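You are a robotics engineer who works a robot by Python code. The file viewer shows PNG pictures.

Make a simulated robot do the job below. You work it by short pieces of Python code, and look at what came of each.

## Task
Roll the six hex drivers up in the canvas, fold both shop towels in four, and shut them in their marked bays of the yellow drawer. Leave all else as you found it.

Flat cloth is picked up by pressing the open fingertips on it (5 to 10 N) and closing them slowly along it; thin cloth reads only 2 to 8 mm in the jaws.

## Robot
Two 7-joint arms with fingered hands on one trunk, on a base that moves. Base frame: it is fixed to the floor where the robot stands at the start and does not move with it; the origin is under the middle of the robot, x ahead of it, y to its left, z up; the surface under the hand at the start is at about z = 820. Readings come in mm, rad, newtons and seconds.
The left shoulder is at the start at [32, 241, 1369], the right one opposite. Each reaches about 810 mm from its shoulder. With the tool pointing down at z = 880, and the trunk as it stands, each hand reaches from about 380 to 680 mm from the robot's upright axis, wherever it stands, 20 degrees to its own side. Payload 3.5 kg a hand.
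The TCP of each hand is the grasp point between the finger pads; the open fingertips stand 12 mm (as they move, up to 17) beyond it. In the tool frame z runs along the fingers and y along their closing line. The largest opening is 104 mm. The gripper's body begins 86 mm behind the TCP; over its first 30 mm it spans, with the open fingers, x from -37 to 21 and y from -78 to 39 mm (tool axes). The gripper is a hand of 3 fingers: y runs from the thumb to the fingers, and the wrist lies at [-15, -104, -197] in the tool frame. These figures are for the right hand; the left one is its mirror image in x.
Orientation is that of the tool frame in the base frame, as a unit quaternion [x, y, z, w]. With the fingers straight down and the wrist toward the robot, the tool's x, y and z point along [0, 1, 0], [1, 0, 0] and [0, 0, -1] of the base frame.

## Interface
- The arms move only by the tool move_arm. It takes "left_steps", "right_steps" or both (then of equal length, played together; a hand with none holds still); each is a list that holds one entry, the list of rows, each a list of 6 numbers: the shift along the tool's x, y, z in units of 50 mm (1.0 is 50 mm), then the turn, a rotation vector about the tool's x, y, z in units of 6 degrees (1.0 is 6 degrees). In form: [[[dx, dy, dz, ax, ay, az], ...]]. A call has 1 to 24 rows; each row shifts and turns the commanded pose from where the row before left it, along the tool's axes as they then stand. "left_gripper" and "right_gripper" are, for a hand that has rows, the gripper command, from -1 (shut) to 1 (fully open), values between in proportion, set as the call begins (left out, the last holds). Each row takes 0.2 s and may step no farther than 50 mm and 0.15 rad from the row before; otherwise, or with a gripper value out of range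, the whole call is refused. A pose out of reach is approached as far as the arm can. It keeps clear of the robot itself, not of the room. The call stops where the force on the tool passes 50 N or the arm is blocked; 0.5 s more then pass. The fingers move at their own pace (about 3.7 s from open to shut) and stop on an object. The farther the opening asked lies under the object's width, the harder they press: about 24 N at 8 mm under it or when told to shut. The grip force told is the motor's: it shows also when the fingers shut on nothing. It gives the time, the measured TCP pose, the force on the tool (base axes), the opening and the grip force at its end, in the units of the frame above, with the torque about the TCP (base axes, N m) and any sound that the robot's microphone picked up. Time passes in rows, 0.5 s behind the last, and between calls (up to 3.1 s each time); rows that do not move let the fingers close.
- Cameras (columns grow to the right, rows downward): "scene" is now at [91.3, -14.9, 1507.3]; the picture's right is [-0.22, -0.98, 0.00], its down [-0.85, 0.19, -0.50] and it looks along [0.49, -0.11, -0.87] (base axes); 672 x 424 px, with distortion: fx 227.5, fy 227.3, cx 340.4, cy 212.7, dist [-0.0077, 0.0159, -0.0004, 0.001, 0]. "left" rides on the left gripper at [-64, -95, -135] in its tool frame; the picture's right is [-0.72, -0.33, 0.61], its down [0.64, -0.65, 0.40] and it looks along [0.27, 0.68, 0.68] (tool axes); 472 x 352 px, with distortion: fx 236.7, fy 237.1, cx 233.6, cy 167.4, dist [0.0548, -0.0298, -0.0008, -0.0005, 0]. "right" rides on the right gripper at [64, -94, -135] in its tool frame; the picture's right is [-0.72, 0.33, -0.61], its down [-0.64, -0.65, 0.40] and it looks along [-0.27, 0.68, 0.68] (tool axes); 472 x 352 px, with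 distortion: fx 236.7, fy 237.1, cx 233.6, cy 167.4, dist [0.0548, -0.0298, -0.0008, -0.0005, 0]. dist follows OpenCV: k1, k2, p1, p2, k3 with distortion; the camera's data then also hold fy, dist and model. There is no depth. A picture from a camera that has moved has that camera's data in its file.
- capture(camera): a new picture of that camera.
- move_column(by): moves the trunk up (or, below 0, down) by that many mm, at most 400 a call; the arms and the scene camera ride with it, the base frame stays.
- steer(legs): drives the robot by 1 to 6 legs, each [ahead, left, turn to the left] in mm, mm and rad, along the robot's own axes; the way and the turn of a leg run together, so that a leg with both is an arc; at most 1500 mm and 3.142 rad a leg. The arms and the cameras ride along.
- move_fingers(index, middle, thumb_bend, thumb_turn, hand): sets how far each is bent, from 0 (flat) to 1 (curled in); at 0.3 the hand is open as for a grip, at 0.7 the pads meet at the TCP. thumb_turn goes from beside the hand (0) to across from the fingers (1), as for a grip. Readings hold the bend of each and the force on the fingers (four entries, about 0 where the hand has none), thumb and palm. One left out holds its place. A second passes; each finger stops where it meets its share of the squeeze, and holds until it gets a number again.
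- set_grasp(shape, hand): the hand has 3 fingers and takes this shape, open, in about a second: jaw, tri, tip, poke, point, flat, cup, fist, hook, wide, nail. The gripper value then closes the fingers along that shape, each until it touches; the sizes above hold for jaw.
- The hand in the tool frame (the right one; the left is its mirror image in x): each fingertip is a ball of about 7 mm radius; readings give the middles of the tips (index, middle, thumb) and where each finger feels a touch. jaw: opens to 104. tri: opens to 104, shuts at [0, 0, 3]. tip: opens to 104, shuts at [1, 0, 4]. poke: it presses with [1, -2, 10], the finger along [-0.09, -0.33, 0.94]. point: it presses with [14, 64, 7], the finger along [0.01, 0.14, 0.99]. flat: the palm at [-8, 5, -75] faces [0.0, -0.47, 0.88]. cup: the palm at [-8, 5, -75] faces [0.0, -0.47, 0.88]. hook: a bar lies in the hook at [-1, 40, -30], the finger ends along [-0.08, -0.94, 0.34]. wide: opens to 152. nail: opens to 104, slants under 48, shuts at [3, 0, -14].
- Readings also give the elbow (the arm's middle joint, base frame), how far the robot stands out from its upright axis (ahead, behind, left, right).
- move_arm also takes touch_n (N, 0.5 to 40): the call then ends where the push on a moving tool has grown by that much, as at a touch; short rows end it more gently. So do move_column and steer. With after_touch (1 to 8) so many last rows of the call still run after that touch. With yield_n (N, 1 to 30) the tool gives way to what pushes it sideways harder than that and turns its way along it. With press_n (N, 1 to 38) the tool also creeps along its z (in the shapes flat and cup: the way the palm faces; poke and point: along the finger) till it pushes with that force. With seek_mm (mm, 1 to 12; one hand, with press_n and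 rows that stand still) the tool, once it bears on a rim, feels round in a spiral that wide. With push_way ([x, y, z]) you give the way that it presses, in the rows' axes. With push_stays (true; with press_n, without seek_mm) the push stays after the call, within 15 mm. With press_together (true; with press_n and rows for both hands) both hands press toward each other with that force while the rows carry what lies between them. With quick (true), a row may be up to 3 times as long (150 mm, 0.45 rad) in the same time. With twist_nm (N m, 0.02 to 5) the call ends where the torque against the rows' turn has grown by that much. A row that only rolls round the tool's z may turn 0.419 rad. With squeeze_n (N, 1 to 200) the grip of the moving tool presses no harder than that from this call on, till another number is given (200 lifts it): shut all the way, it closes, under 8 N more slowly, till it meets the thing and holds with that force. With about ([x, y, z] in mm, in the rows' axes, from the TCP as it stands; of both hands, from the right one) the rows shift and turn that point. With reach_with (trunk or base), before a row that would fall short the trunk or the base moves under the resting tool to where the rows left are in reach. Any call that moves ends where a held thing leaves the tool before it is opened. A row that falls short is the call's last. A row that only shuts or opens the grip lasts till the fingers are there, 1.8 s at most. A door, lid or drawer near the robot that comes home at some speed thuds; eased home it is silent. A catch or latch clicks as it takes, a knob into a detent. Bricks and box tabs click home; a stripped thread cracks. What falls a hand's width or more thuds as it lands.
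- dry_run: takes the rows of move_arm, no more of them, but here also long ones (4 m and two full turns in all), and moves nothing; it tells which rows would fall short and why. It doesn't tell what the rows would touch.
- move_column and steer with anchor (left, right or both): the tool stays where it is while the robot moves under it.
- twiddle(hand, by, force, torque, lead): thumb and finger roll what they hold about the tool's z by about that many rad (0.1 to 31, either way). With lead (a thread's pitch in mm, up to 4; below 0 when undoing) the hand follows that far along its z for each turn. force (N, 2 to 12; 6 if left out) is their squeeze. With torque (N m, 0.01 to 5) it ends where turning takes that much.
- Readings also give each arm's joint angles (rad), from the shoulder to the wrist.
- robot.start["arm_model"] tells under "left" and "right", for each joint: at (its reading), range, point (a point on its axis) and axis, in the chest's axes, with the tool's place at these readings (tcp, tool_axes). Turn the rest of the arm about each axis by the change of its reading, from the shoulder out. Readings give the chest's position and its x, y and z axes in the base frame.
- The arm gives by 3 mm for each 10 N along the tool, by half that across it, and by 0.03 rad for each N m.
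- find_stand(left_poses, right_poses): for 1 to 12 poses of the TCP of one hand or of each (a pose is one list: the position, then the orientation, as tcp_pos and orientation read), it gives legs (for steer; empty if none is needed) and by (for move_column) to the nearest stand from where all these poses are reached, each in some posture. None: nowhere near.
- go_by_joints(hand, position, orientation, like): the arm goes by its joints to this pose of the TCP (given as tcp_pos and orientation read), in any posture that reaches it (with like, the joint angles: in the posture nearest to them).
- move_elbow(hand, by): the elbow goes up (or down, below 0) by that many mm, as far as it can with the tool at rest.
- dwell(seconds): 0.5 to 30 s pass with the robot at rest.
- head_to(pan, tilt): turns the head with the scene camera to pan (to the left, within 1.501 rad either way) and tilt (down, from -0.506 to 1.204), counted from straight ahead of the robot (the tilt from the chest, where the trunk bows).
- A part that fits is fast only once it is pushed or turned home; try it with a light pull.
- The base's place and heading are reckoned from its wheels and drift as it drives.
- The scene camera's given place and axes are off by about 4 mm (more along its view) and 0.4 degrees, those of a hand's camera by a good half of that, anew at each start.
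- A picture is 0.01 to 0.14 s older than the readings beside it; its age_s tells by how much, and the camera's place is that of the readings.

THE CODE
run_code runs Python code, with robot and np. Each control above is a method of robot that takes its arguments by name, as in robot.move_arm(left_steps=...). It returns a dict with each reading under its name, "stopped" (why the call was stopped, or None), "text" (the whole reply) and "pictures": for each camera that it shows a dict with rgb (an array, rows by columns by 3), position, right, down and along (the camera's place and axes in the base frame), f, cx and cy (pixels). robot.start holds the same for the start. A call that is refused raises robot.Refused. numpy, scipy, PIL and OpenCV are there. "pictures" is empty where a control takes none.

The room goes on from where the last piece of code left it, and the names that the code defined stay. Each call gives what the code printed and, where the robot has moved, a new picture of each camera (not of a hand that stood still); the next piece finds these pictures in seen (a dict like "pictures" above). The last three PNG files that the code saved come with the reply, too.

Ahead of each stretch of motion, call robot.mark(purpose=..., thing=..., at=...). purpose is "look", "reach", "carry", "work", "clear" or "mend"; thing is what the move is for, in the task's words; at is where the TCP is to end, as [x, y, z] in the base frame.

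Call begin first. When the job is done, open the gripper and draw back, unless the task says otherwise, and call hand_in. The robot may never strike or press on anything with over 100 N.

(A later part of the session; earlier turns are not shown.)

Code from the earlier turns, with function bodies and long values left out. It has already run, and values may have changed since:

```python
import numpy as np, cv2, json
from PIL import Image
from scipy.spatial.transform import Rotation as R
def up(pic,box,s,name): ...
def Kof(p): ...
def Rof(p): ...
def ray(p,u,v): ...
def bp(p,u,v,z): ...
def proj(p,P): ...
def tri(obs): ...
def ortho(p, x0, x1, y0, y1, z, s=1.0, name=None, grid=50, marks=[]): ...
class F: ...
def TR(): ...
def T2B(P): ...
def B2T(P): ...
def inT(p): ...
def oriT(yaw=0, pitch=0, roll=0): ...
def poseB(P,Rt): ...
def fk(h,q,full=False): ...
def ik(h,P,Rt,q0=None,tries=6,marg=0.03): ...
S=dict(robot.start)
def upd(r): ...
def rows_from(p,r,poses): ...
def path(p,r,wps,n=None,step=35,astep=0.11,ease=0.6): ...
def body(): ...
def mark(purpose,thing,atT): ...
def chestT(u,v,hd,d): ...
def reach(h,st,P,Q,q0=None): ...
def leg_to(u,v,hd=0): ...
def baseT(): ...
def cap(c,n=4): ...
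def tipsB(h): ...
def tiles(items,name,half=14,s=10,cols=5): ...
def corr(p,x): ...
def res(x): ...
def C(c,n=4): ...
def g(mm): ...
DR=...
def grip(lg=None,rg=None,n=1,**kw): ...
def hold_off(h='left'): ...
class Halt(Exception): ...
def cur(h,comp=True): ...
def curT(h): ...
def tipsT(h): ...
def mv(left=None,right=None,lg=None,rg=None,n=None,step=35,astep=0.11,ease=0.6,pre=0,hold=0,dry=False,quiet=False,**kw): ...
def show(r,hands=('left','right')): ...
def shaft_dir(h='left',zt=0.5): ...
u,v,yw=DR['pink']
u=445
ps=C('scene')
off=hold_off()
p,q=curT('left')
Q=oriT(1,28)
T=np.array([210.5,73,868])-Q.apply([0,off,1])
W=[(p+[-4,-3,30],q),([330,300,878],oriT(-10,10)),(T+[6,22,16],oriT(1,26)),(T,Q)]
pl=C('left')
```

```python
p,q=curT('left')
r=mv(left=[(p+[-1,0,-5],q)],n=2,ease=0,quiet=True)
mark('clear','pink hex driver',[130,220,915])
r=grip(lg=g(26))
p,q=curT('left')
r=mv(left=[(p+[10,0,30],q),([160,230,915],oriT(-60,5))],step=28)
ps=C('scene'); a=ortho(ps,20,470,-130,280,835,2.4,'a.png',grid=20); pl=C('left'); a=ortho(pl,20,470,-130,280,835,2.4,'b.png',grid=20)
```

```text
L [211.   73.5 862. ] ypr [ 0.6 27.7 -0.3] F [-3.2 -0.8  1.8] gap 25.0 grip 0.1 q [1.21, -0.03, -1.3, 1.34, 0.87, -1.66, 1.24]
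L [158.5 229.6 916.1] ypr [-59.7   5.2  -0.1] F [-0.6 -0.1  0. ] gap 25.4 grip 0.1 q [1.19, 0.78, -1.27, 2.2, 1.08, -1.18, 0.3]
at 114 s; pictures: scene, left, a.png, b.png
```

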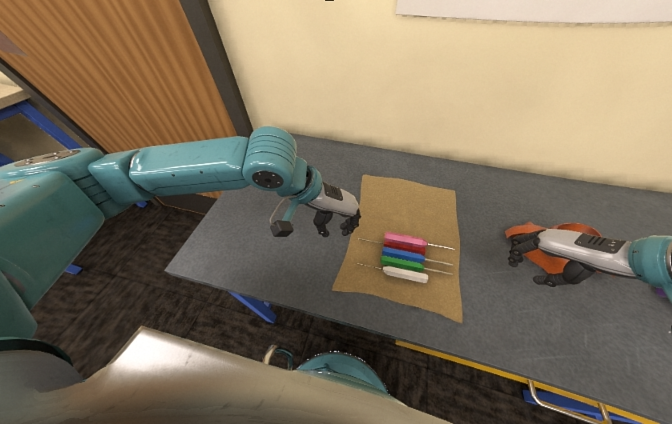

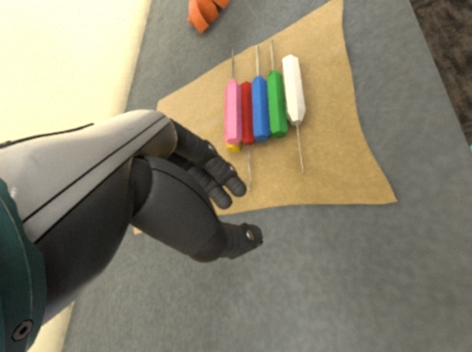

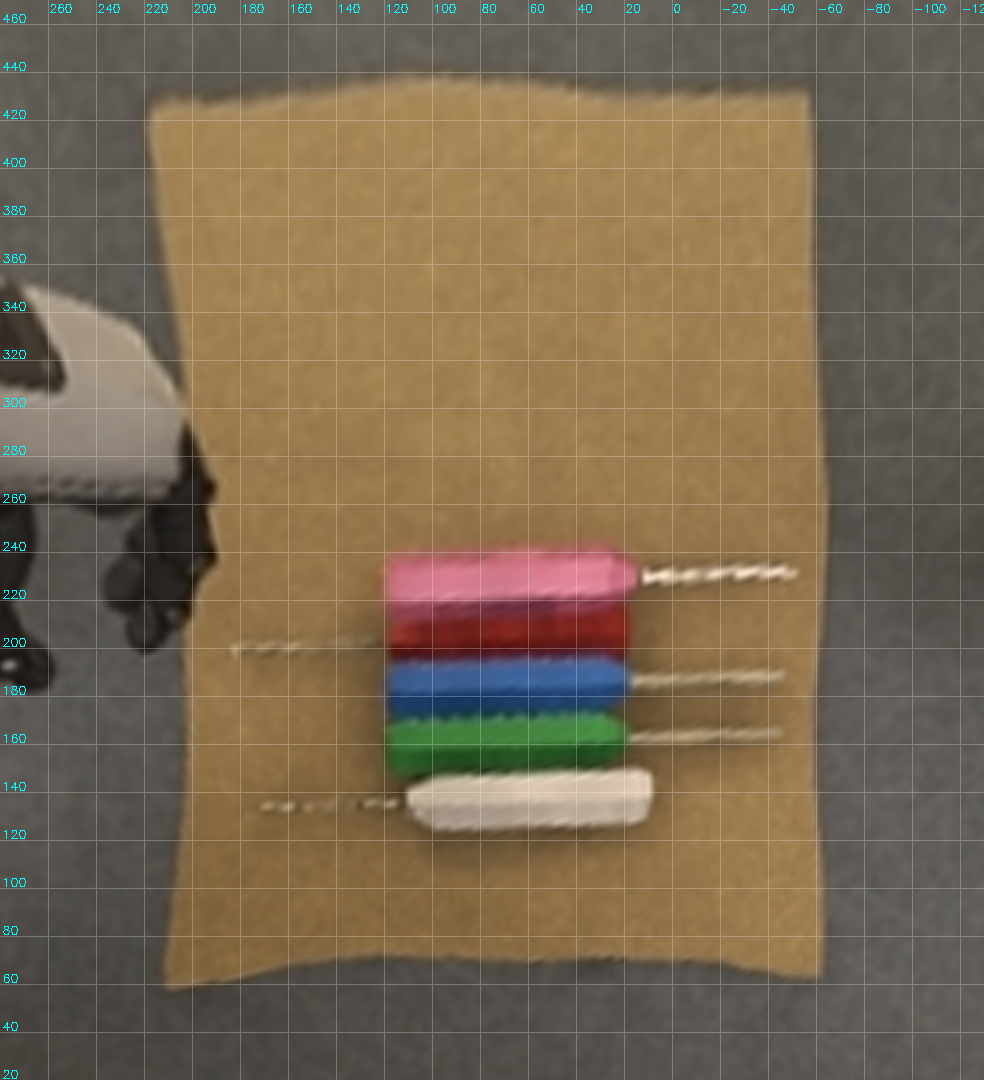

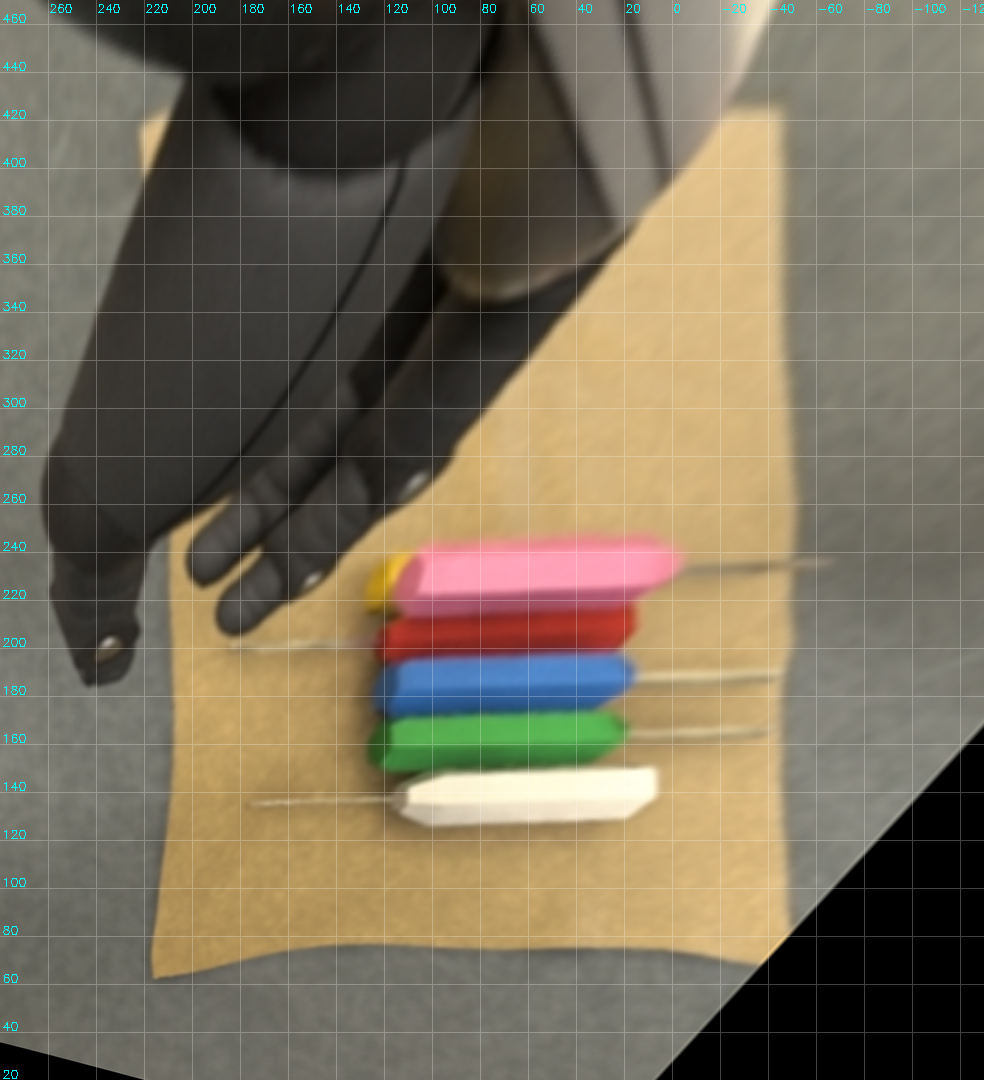

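```python
mark('reach','hex drivers',[184,68,835])
r=upd(robot.set_grasp(shape='wide',hand='left')); print(S['left_finger_gap'],S['left_fingertips'])
r=mv(left=[([184,90,900],oriT(-4)),([184,68,868],oriT(1.5)),([184,68,845],oriT(1.5))],lg=-1+2*126/152,step=28)
print(S['left_finger_gap'],S['left_fingertips'],tipsT('left'))
```

```text
148.5 [[-5.9, 81.4, -12.9], [12.1, 81.3, -12.3], [2.0, -82.3, -12.2]]
L [183.8  68.5 844.9] ypr [1.2 0.1 0.2] F [-0.1  1.2  0. ] gap 124.3 grip 0.1 q [1.01, 0.02, -1.44, 1.74, 0.23, -1.76, 1.49]
124.3 [[-5.7, 69.7, -3.0], [10.5, 70.0, -2.2], [-0.5, -71.6, -5.2]] [[253.6  64.3 847.7]
 [253.5  80.5 847. ]
 [112.2  66.4 850.3]]
at 118 s; pictures: scene, left
```

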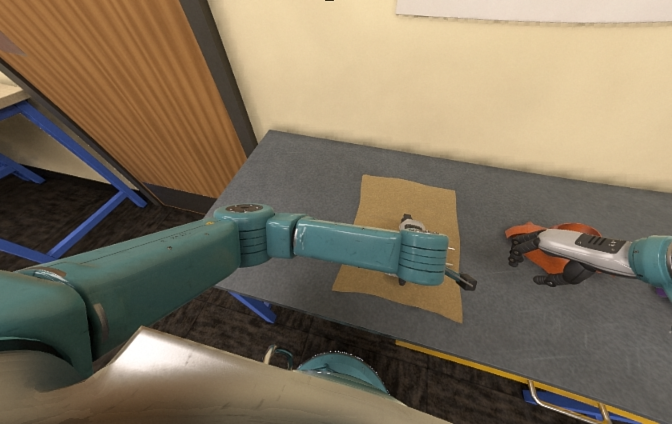

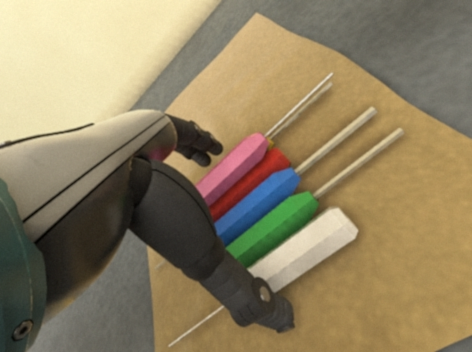

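```python
mark('work','hex drivers',[194,68,834])
r=mv(left=[([184,68,832],oriT(1.5,-1))],n=3,ease=0.3,lg=-1+2*118/152,quiet=True)
r=mv(left=[([190,68,834],oriT(1.5,-0.5)),([195,68,834],oriT(1.5,-0.5))],n=6,hold=3,ease=0,lg=-1+2*84/152,squeeze_n=6)
print(S['left_fingertips'],tipsT('left'),S['left_finger forces'])
pl=C('left'); up(pl,(100,30,472,352),3,'b.png')
```

```text
L [194.9  67.9 833.7] ypr [ 1.7 -0.5 -0.1] F [-0.6  0.2 -0.4] gap 91.1 grip 6.2 q [1.02, 0.02, -1.46, 1.7, 0.23, -1.7, 1.5]
  > stopped in row 9 (left hand): the held thing left the tool; the commanded pose is now the measured one
Traceback (most recent call last):
  File "code39", line 4, in <module>
    r=mv(left=[([190,68,834],oriT(1.5,-0.5)),([195,68,834],oriT(1.5,-0.5))],n=6,hold=3,ease=0,lg=-1+2*84/152,squeeze_n=6)
  File "code24", line 23, in mv
    if r['stopped'] and not('touch_n' in kw and 'as was asked' in r['stopped']): raise Halt(r['stopped'])
                                                                                 ^^^^^^^^^^^^^^^^^^^^^^^^
Halt: stopped in row 9 (left hand): the held thing left the tool; the commanded pose is now the measured one
at 121 s; pictures: scene, left
```

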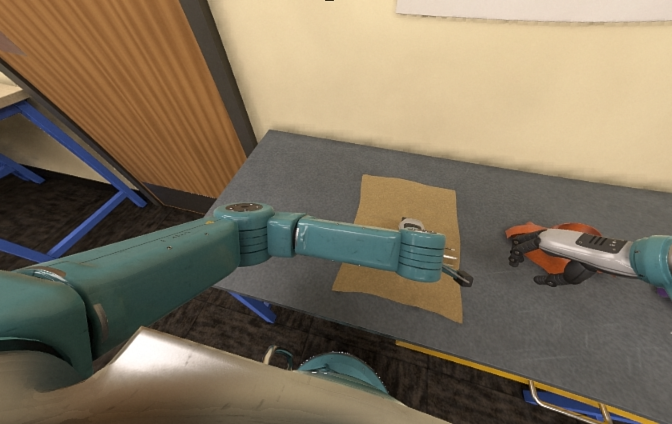

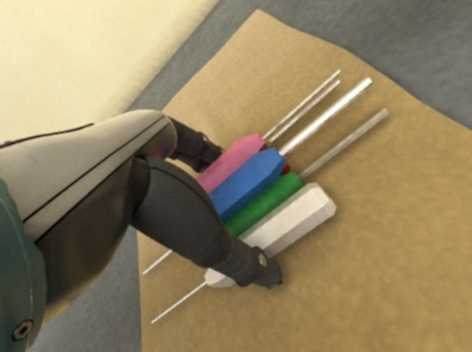

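```python
print(S['left_fingertips'],tipsT('left'),S['left_finger forces'],S.get('left_touch'))
pl=C('left'); up(pl,(100,30,472,352),3,'b.png'); pr=C('right'); up(pr,(0,0,300,200),4,'a.png')
```

```text
[[-6.0, 50.1, 4.5], [11.1, 53.4, 4.4], [1.2, -48.1, 4.0]] [[245.2  63.4 829.7]
 [248.   80.6 829.8]
 [146.8  67.7 829.3]] [1.8, 0.2, 0.0, 0.0, 1.8, 0.1] [[-5.7, 45.0, 5.1], None, [0.0, -41.6, 4.4]]
at 121 s; pictures: b.png, a.png
```

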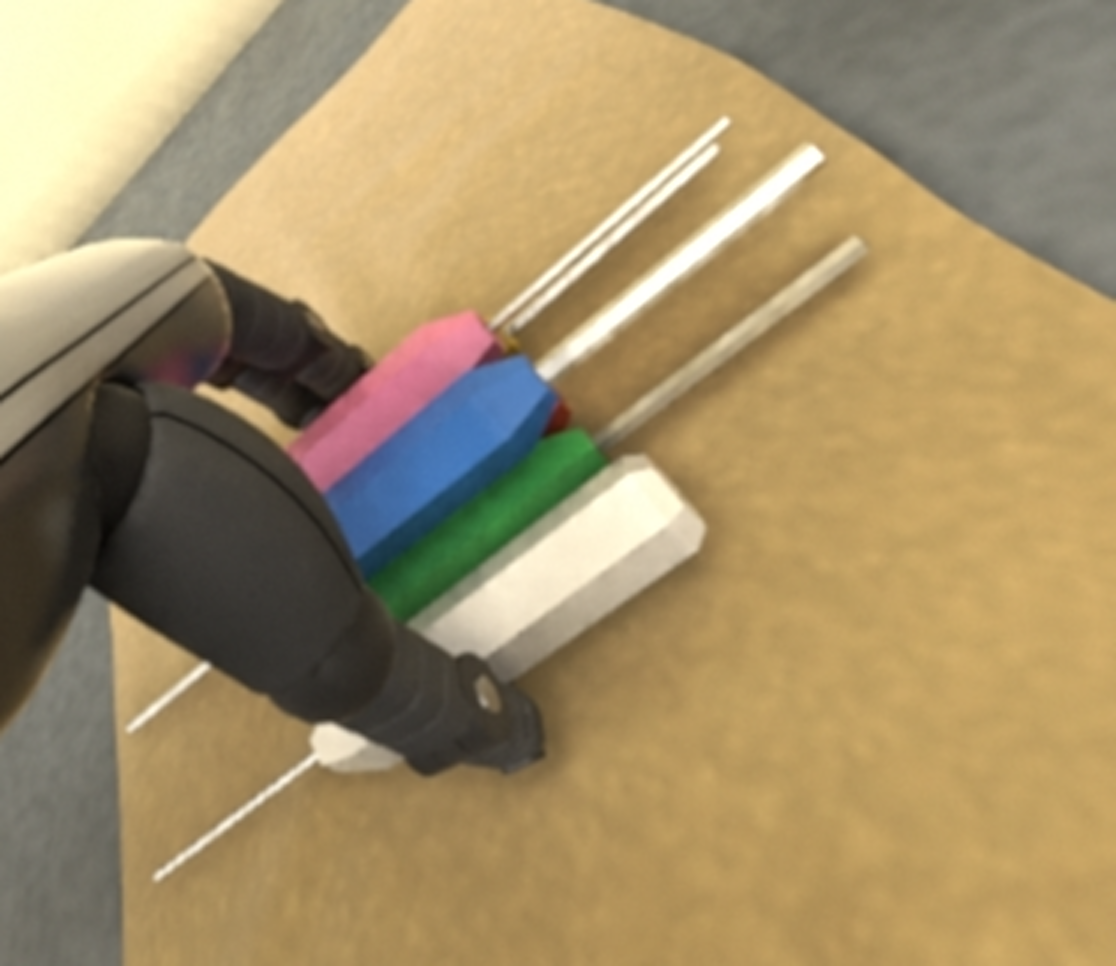

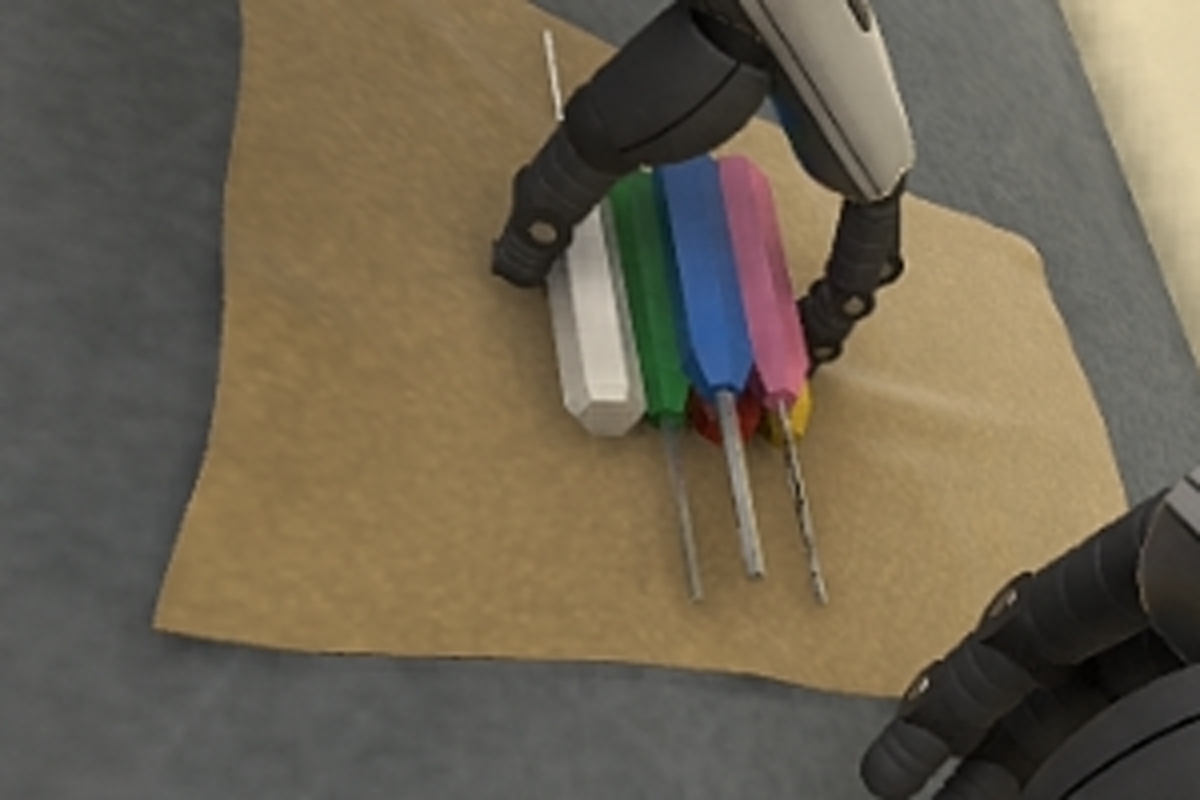

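```python
def lean(Q,deg): return R.from_euler('y',deg,degrees=True)*Q
mark('clear','hex drivers',[190,70,885])
r=upd(robot.set_grasp(shape='jaw',hand='left')); show(r,['left'])
p,q=curT('left')
r=mv(left=[(p+[0,0,42],q)],n=2,ease=0,quiet=True)
mark('reach','canvas',[80,178,860])
WL=[([150,120,890],oriT(-30)),([82,178,862],oriT(-85))]; WR=[([84,-30,862],oriT(85))]
r=mv(left=WL,right=WR,lg=g(38),rg=g(38),dry=True)
r=mv(left=WL,right=WR,lg=g(38),rg=g(38))
ps=C('scene'); a=ortho(ps,20,300,-130,280,821,2.6,'a.png',grid=20); pl=C('left'); a=ortho(pl,20,300,-130,280,821,2.6,'b.png',grid=20); pr=C('right'); a=ortho(pr,20,300,-130,280,821,2.6,'c.png',grid=20)
```

```text
L [194.9  67.9 833.8] ypr [ 1.7 -0.5 -0.1] F [-0.9 -0.1  0.1] gap 97.6 grip 0.1 q [1.02, 0.02, -1.46, 1.7, 0.23, -1.7, 1.5]
16 rows every row is in reach
left fingertips at the last pose, as now bent (base frame): [[673.0, -26.0, 859.0], [689.0, -31.0, 858.0], [718.0, 84.0, 860.0]]
right fingertips at the last pose, as now bent (base frame): [[620.0, -140.0, 858.0], [634.0, -149.0, 858.0], [603.0, -181.0, 859.0]]
L [ 82.5 178.3 862.3] ypr [-85.1   0.1   0.3] F [-0.1 -0.2 -0.4] gap 38.2 grip 0.0 q [1.23, 0.72, -1.58, 2.23, 1.07, -0.89, 0.03]
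R [ 83.8 -29.5 861.9] ypr [85.   0.  -0.4] F [-0.7  0.3 -0.7] gap 36.3 grip 0.0 q [0.41, 1.01, -0.64, 2.31, 1.3, -1.15, -0.56]
at 127 s; pictures: scene, right, left, a.png, b.png, c.png
```

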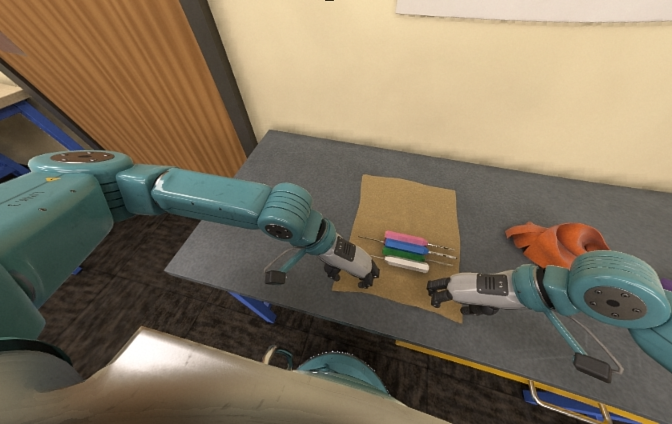

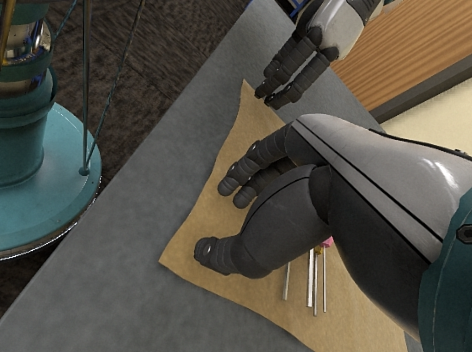

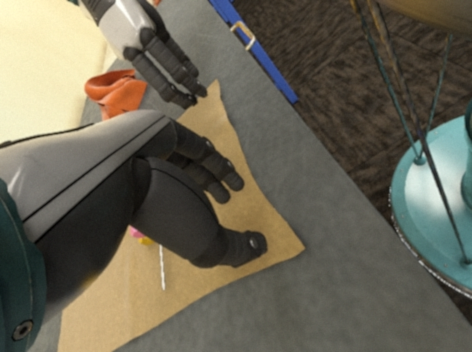

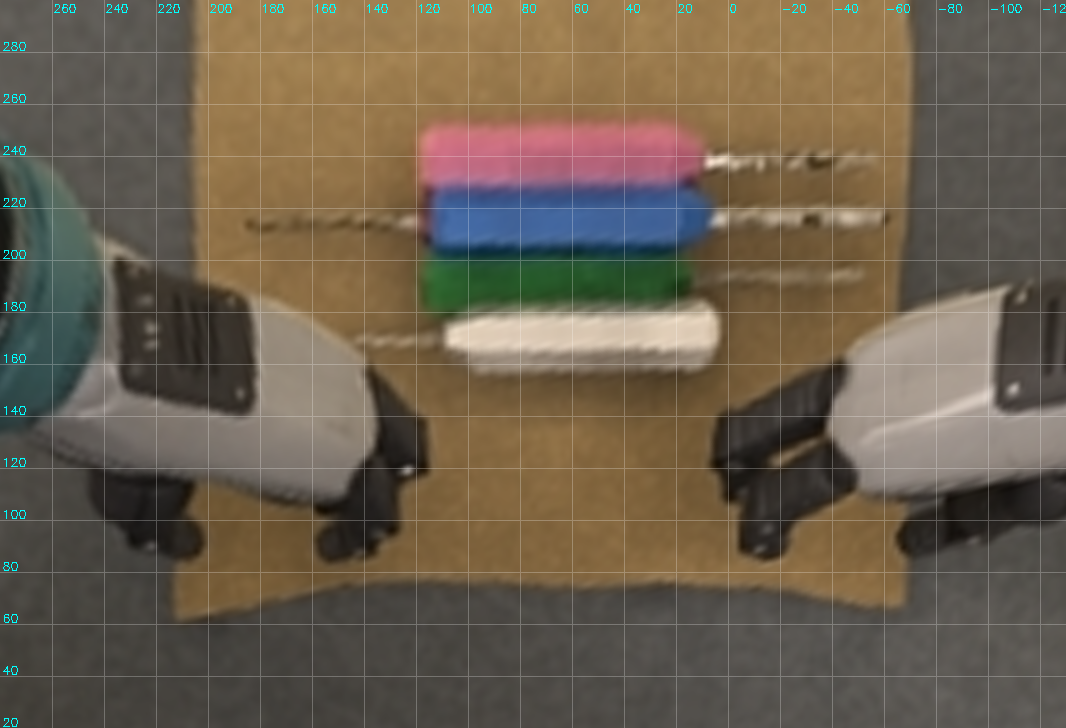

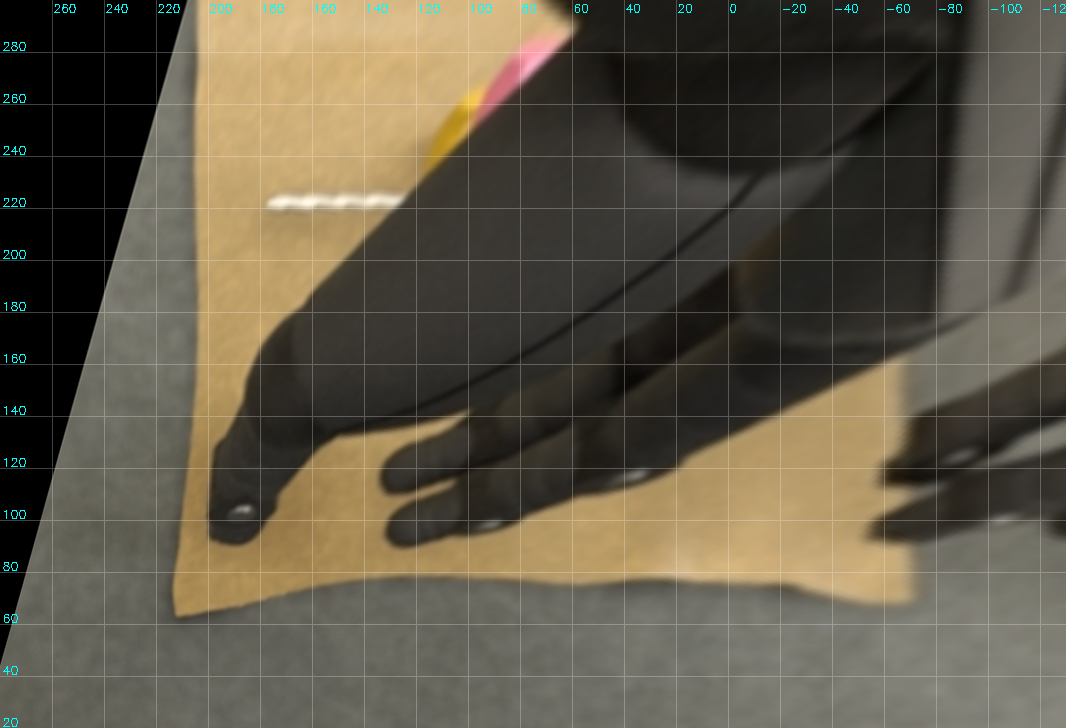

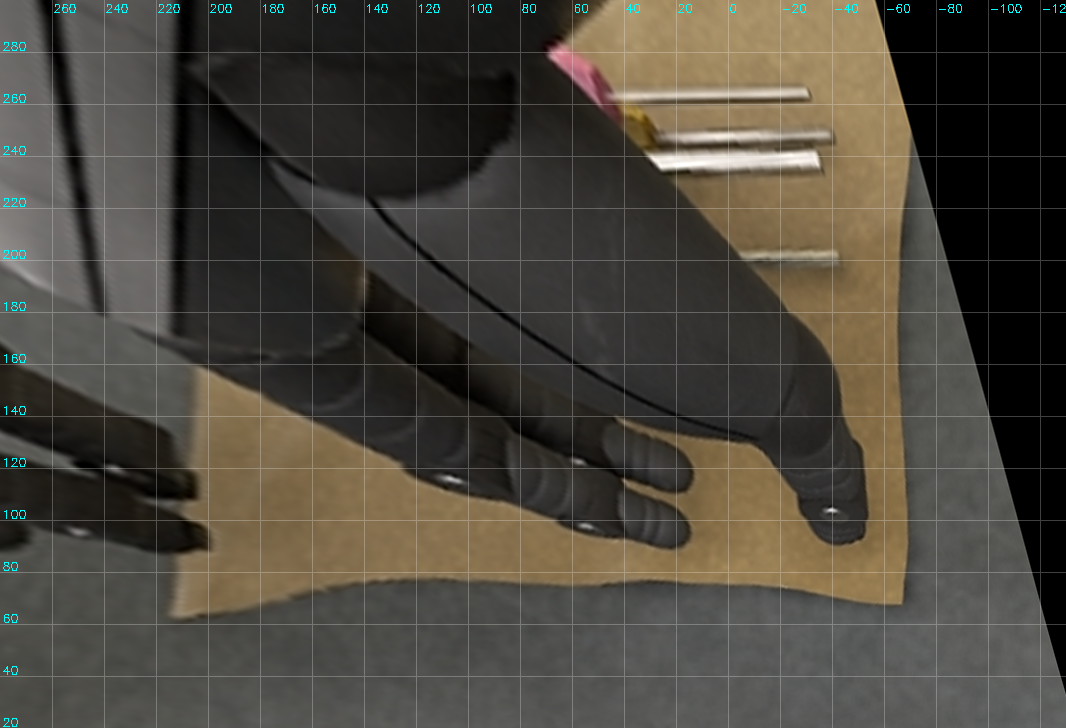

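```python
QL,QR=oriT(-82),oriT(84)
mark('reach','canvas',[85,177,832])
r=mv(left=[([85,177,833],QL)],right=[([86,-32,833],QR)],n=3,ease=0.3,quiet=True)
r=mv(left=[],right=[],n=3,press_n=6)
print(S['left_finger forces'],S['right_finger forces'])
pL,_=curT('left'); pR,_=curT('right')
mark('work','canvas',[87,163,832])
r=mv(left=[([87,163,B2T(cur('left')[0])[2]],QL)],right=[([87.5,-18,B2T(cur('right')[0])[2]],QR)],n=6,ease=0,hold=3,press_n=6,lg=-1,rg=-1,squeeze_n=16)
print(S['left_finger forces'],S['right_finger forces'],S['left_fingertips'],S['right_fingertips'])
pr=C('right'); pl=C('left')
def both(name='a.png',box=(140,100,340,320),s=3.4):
    x0,y0,x1,y1=box
    Image.fromarray(np.hstack([cv2.resize(pl['rgb'][y0:y1,472-x1:472-x0],None,fx=s,fy=s,interpolation=cv2.INTER_CUBIC),cv2.resize(pr['rgb'][y0:y1,x0:x1],None,fx=s,fy=s,interpolation=cv2.INTER_CUBIC)])).save(name)
both()
```

```text
L [ 83.8 175.9 832.6] ypr [-81.9  -0.1  -0.2] F [-0.8  0.8  8.1] gap 38.4 grip 0.1 q [1.17, 0.71, -1.62, 2.18, 0.96, -0.84, 0.08]
R [ 85.8 -32.  832.2] ypr [84.1 -0.1  0.1] F [-0.2 -0.4  8.1] gap 36.8 grip 0.0 q [0.37, 1.0, -0.67, 2.24, 1.27, -1.1, -0.62]
[0.0, 0.0, 0.0, 0.0, 0.0, 0.0] [0.0, 0.1, 0.0, 0.0, 0.0, 0.1]
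L [ 87.  162.8 833.7] ypr [-82.1  -0.3   0. ] F [-0.6 -1.1  7. ] gap 0.0 grip 16.1 q [1.17, 0.66, -1.61, 2.16, 0.96, -0.85, 0.1]
R [ 87.2 -17.5 833. ] ypr [84.2 -0.1  0.1] F [-1.   1.4  5.7] gap 0.0 grip 16.3 q [0.39, 0.95, -0.69, 2.24, 1.23, -1.13, -0.58]
[0.0, 0.1, 0.0, 0.1, 0.1, 0.1] [0.1, 0.1, 0.0, 0.0, 0.0, 0.0] [[-6.2, 11.0, 4.8], [11.0, 5.3, 4.8], [-0.4, -5.6, 5.1]] [[4.8, 4.1, 5.5], [-10.8, 3.8, 4.3], [-1.5, -7.9, 4.3]]
at 131 s; pictures: scene, right, left, a.png
```

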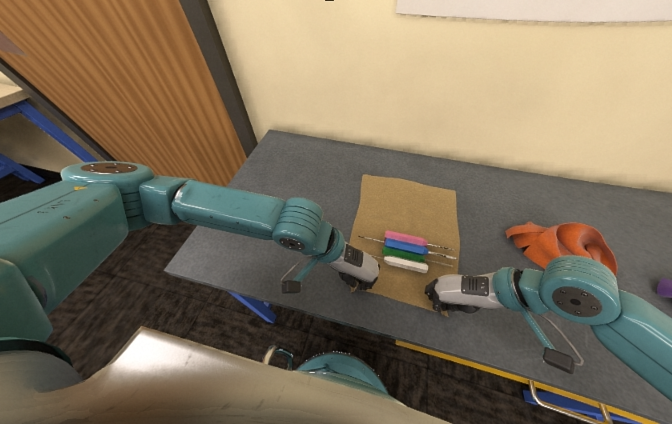

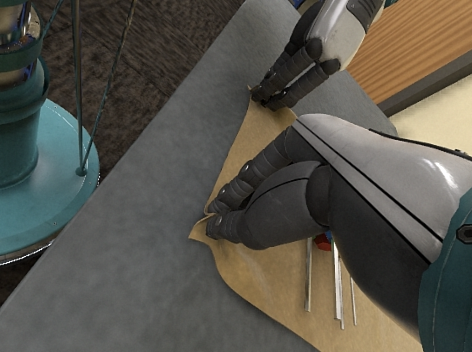

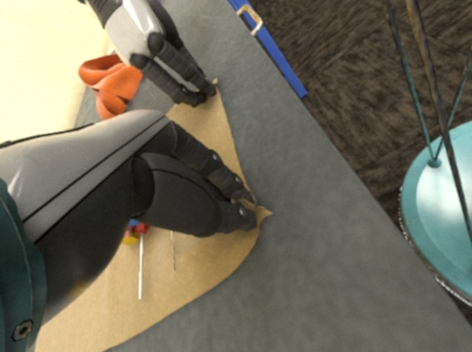

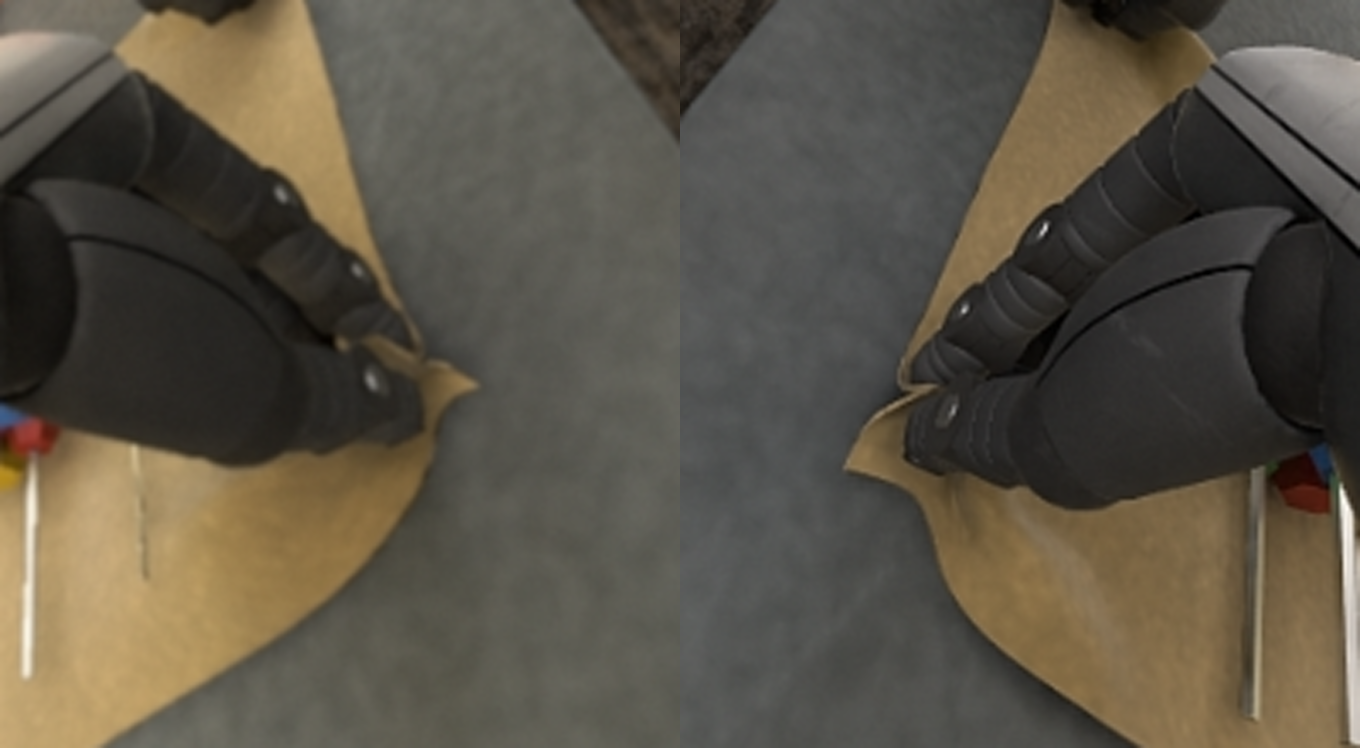

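```python
def arc(v0,v1,Q): 
    pts=[(92,853,2),(120,884,10),(155,892,20),(185,882,28),(203,870,33)]
    return [([u,v0+(v1-v0)*(i+1)/5,z],lean(Q,a)) for i,(u,z,a) in enumerate(pts)]
WL=arc(163,165,QL); WR=arc(-18,-20,QR)
mark('work','canvas',[203,165,870])
r=mv(left=WL,right=WR,n=14,dry=True)
r=mv(left=WL,right=WR,n=14)
ps=C('scene'); pr=C('right'); pl=C('left'); both('a.png',box=(80,40,400,352),s=2.2); up(ps,(310,170,500,330),6,'b.png')
```

```text
14 rows every row is in reach
left fingertips at the last pose, as now bent (base frame): [[794.0, -38.0, 868.0], [808.0, -37.0, 858.0], [803.0, -26.0, 866.0]]
right fingertips at the last pose, as now bent (base frame): [[722.0, -197.0, 868.0], [734.0, -204.0, 860.0], [720.0, -210.0, 866.0]]
L [203.  164.1 869. ] ypr [-83.2   4.4 -32.7] F [-2.8 -6.   1.6] gap 0.0 grip 16.2 q [1.29, 0.32, -1.41, 1.14, 1.98, -1.3, -0.6]
R [202.1 -19.8 870.5] ypr [84.8  3.  33. ] F [-0.7  3.3  1.8] gap 0.0 grip 16.4 q [0.96, 0.52, -0.78, 1.25, 1.66, -1.7, -0.71]
at 136 s; pictures: scene, right, left, a.png, b.png
```

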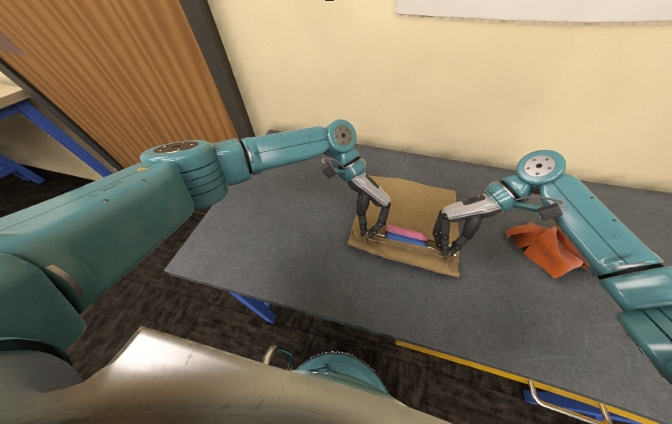

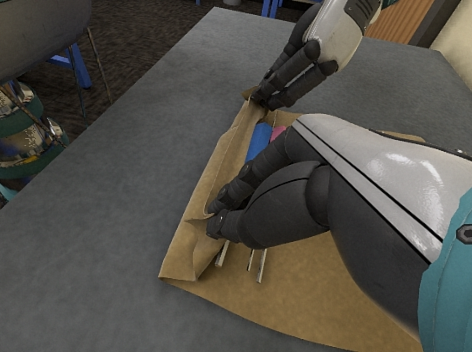

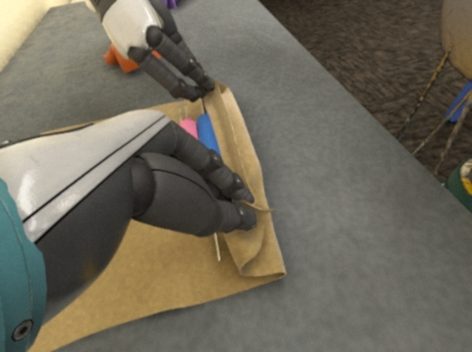

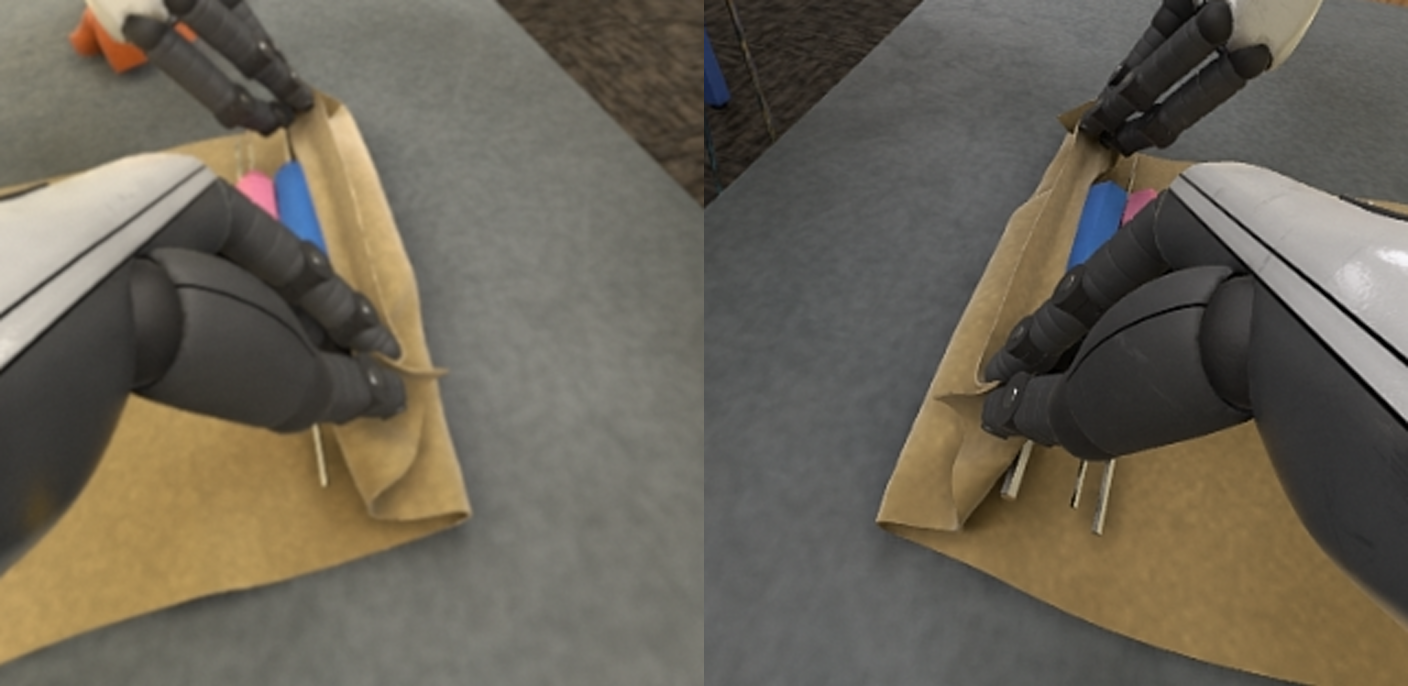

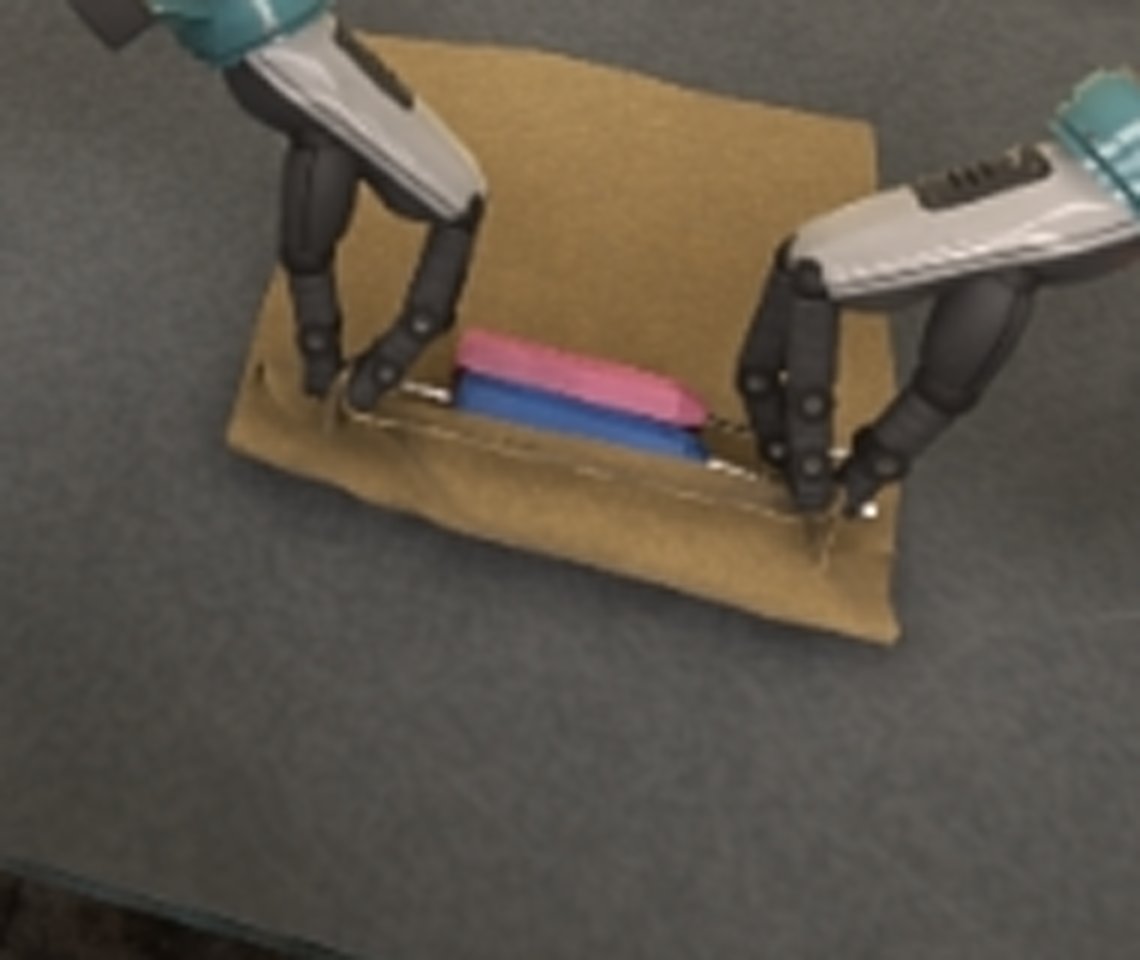

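```python
a=ortho(ps,80,320,-130,280,826,2.8,'a.png',grid=20); a=ortho(pr,80,320,-130,280,826,2.8,'b.png',grid=20); print(tipsT('left'),tipsT('right'))
```

```text
[[195.4 156.8 868.9]
 [208.7 161.3 857.8]
 [198.8 170.2 866.7]] [[196.  -15.1 870. ]
 [208.7 -17.3 860.1]
 [200.3 -27.8 866.5]]
at 136 s; pictures: a.png, b.png
```

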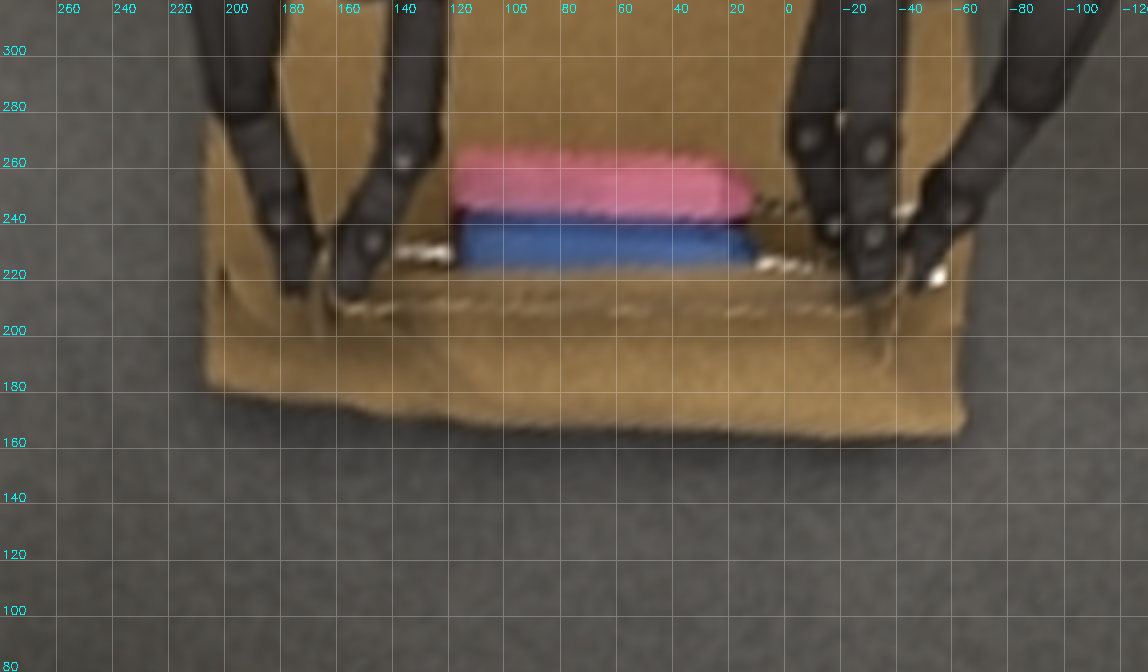

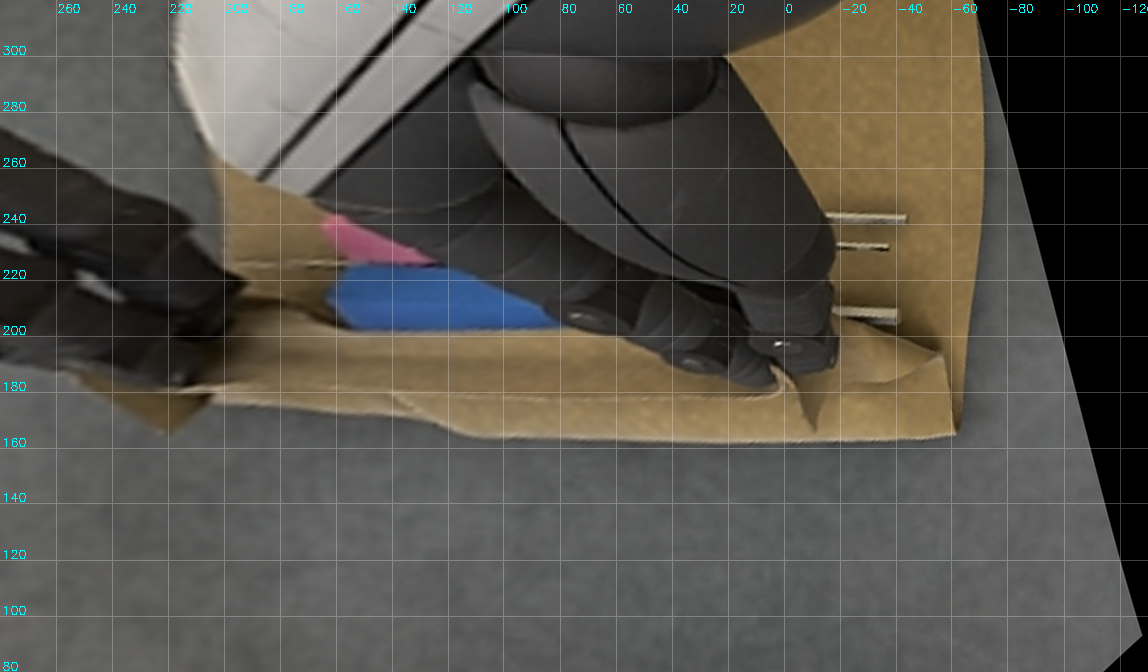

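```python
pL,qL=curT('left'); pR,qR=curT('right')
mark('clear','canvas',[300,200,905])
r=mv(left=[(pL+[1,4,3],qL)],right=[(pR+[1,-4,3],qR)],lg=g(30),rg=g(30),n=5,ease=0,quiet=True)
r=mv(left=[(pL+[22,12,26],qL),([300,205,905],oriT(-60))],right=[(pR+[22,-12,26],qR),([300,-60,905],oriT(60))],step=28)
ps=C('scene'); pr=C('right'); pl=C('left'); both('a.png',box=(0,40,320,352),s=2.2); a=ortho(ps,100,500,-130,280,822,2.4,'b.png',grid=20)
```

```text
L [299.7 205.1 905.5] ypr [-59.9   0.1  -0.2] F [-0.3 -0.8 -1.1] gap 30.9 grip 0.1 q [1.44, 0.57, -1.5, 1.59, 1.39, -0.86, -0.06]
R [299.4 -60.5 904.9] ypr [60.   0.   0.3] F [-0.6  0.4  0. ] gap 30.0 grip 0.0 q [0.9, 0.72, -0.67, 1.64, 1.29, -1.28, -0.47]
at 141 s; pictures: scene, right, left, a.png, b.png
```

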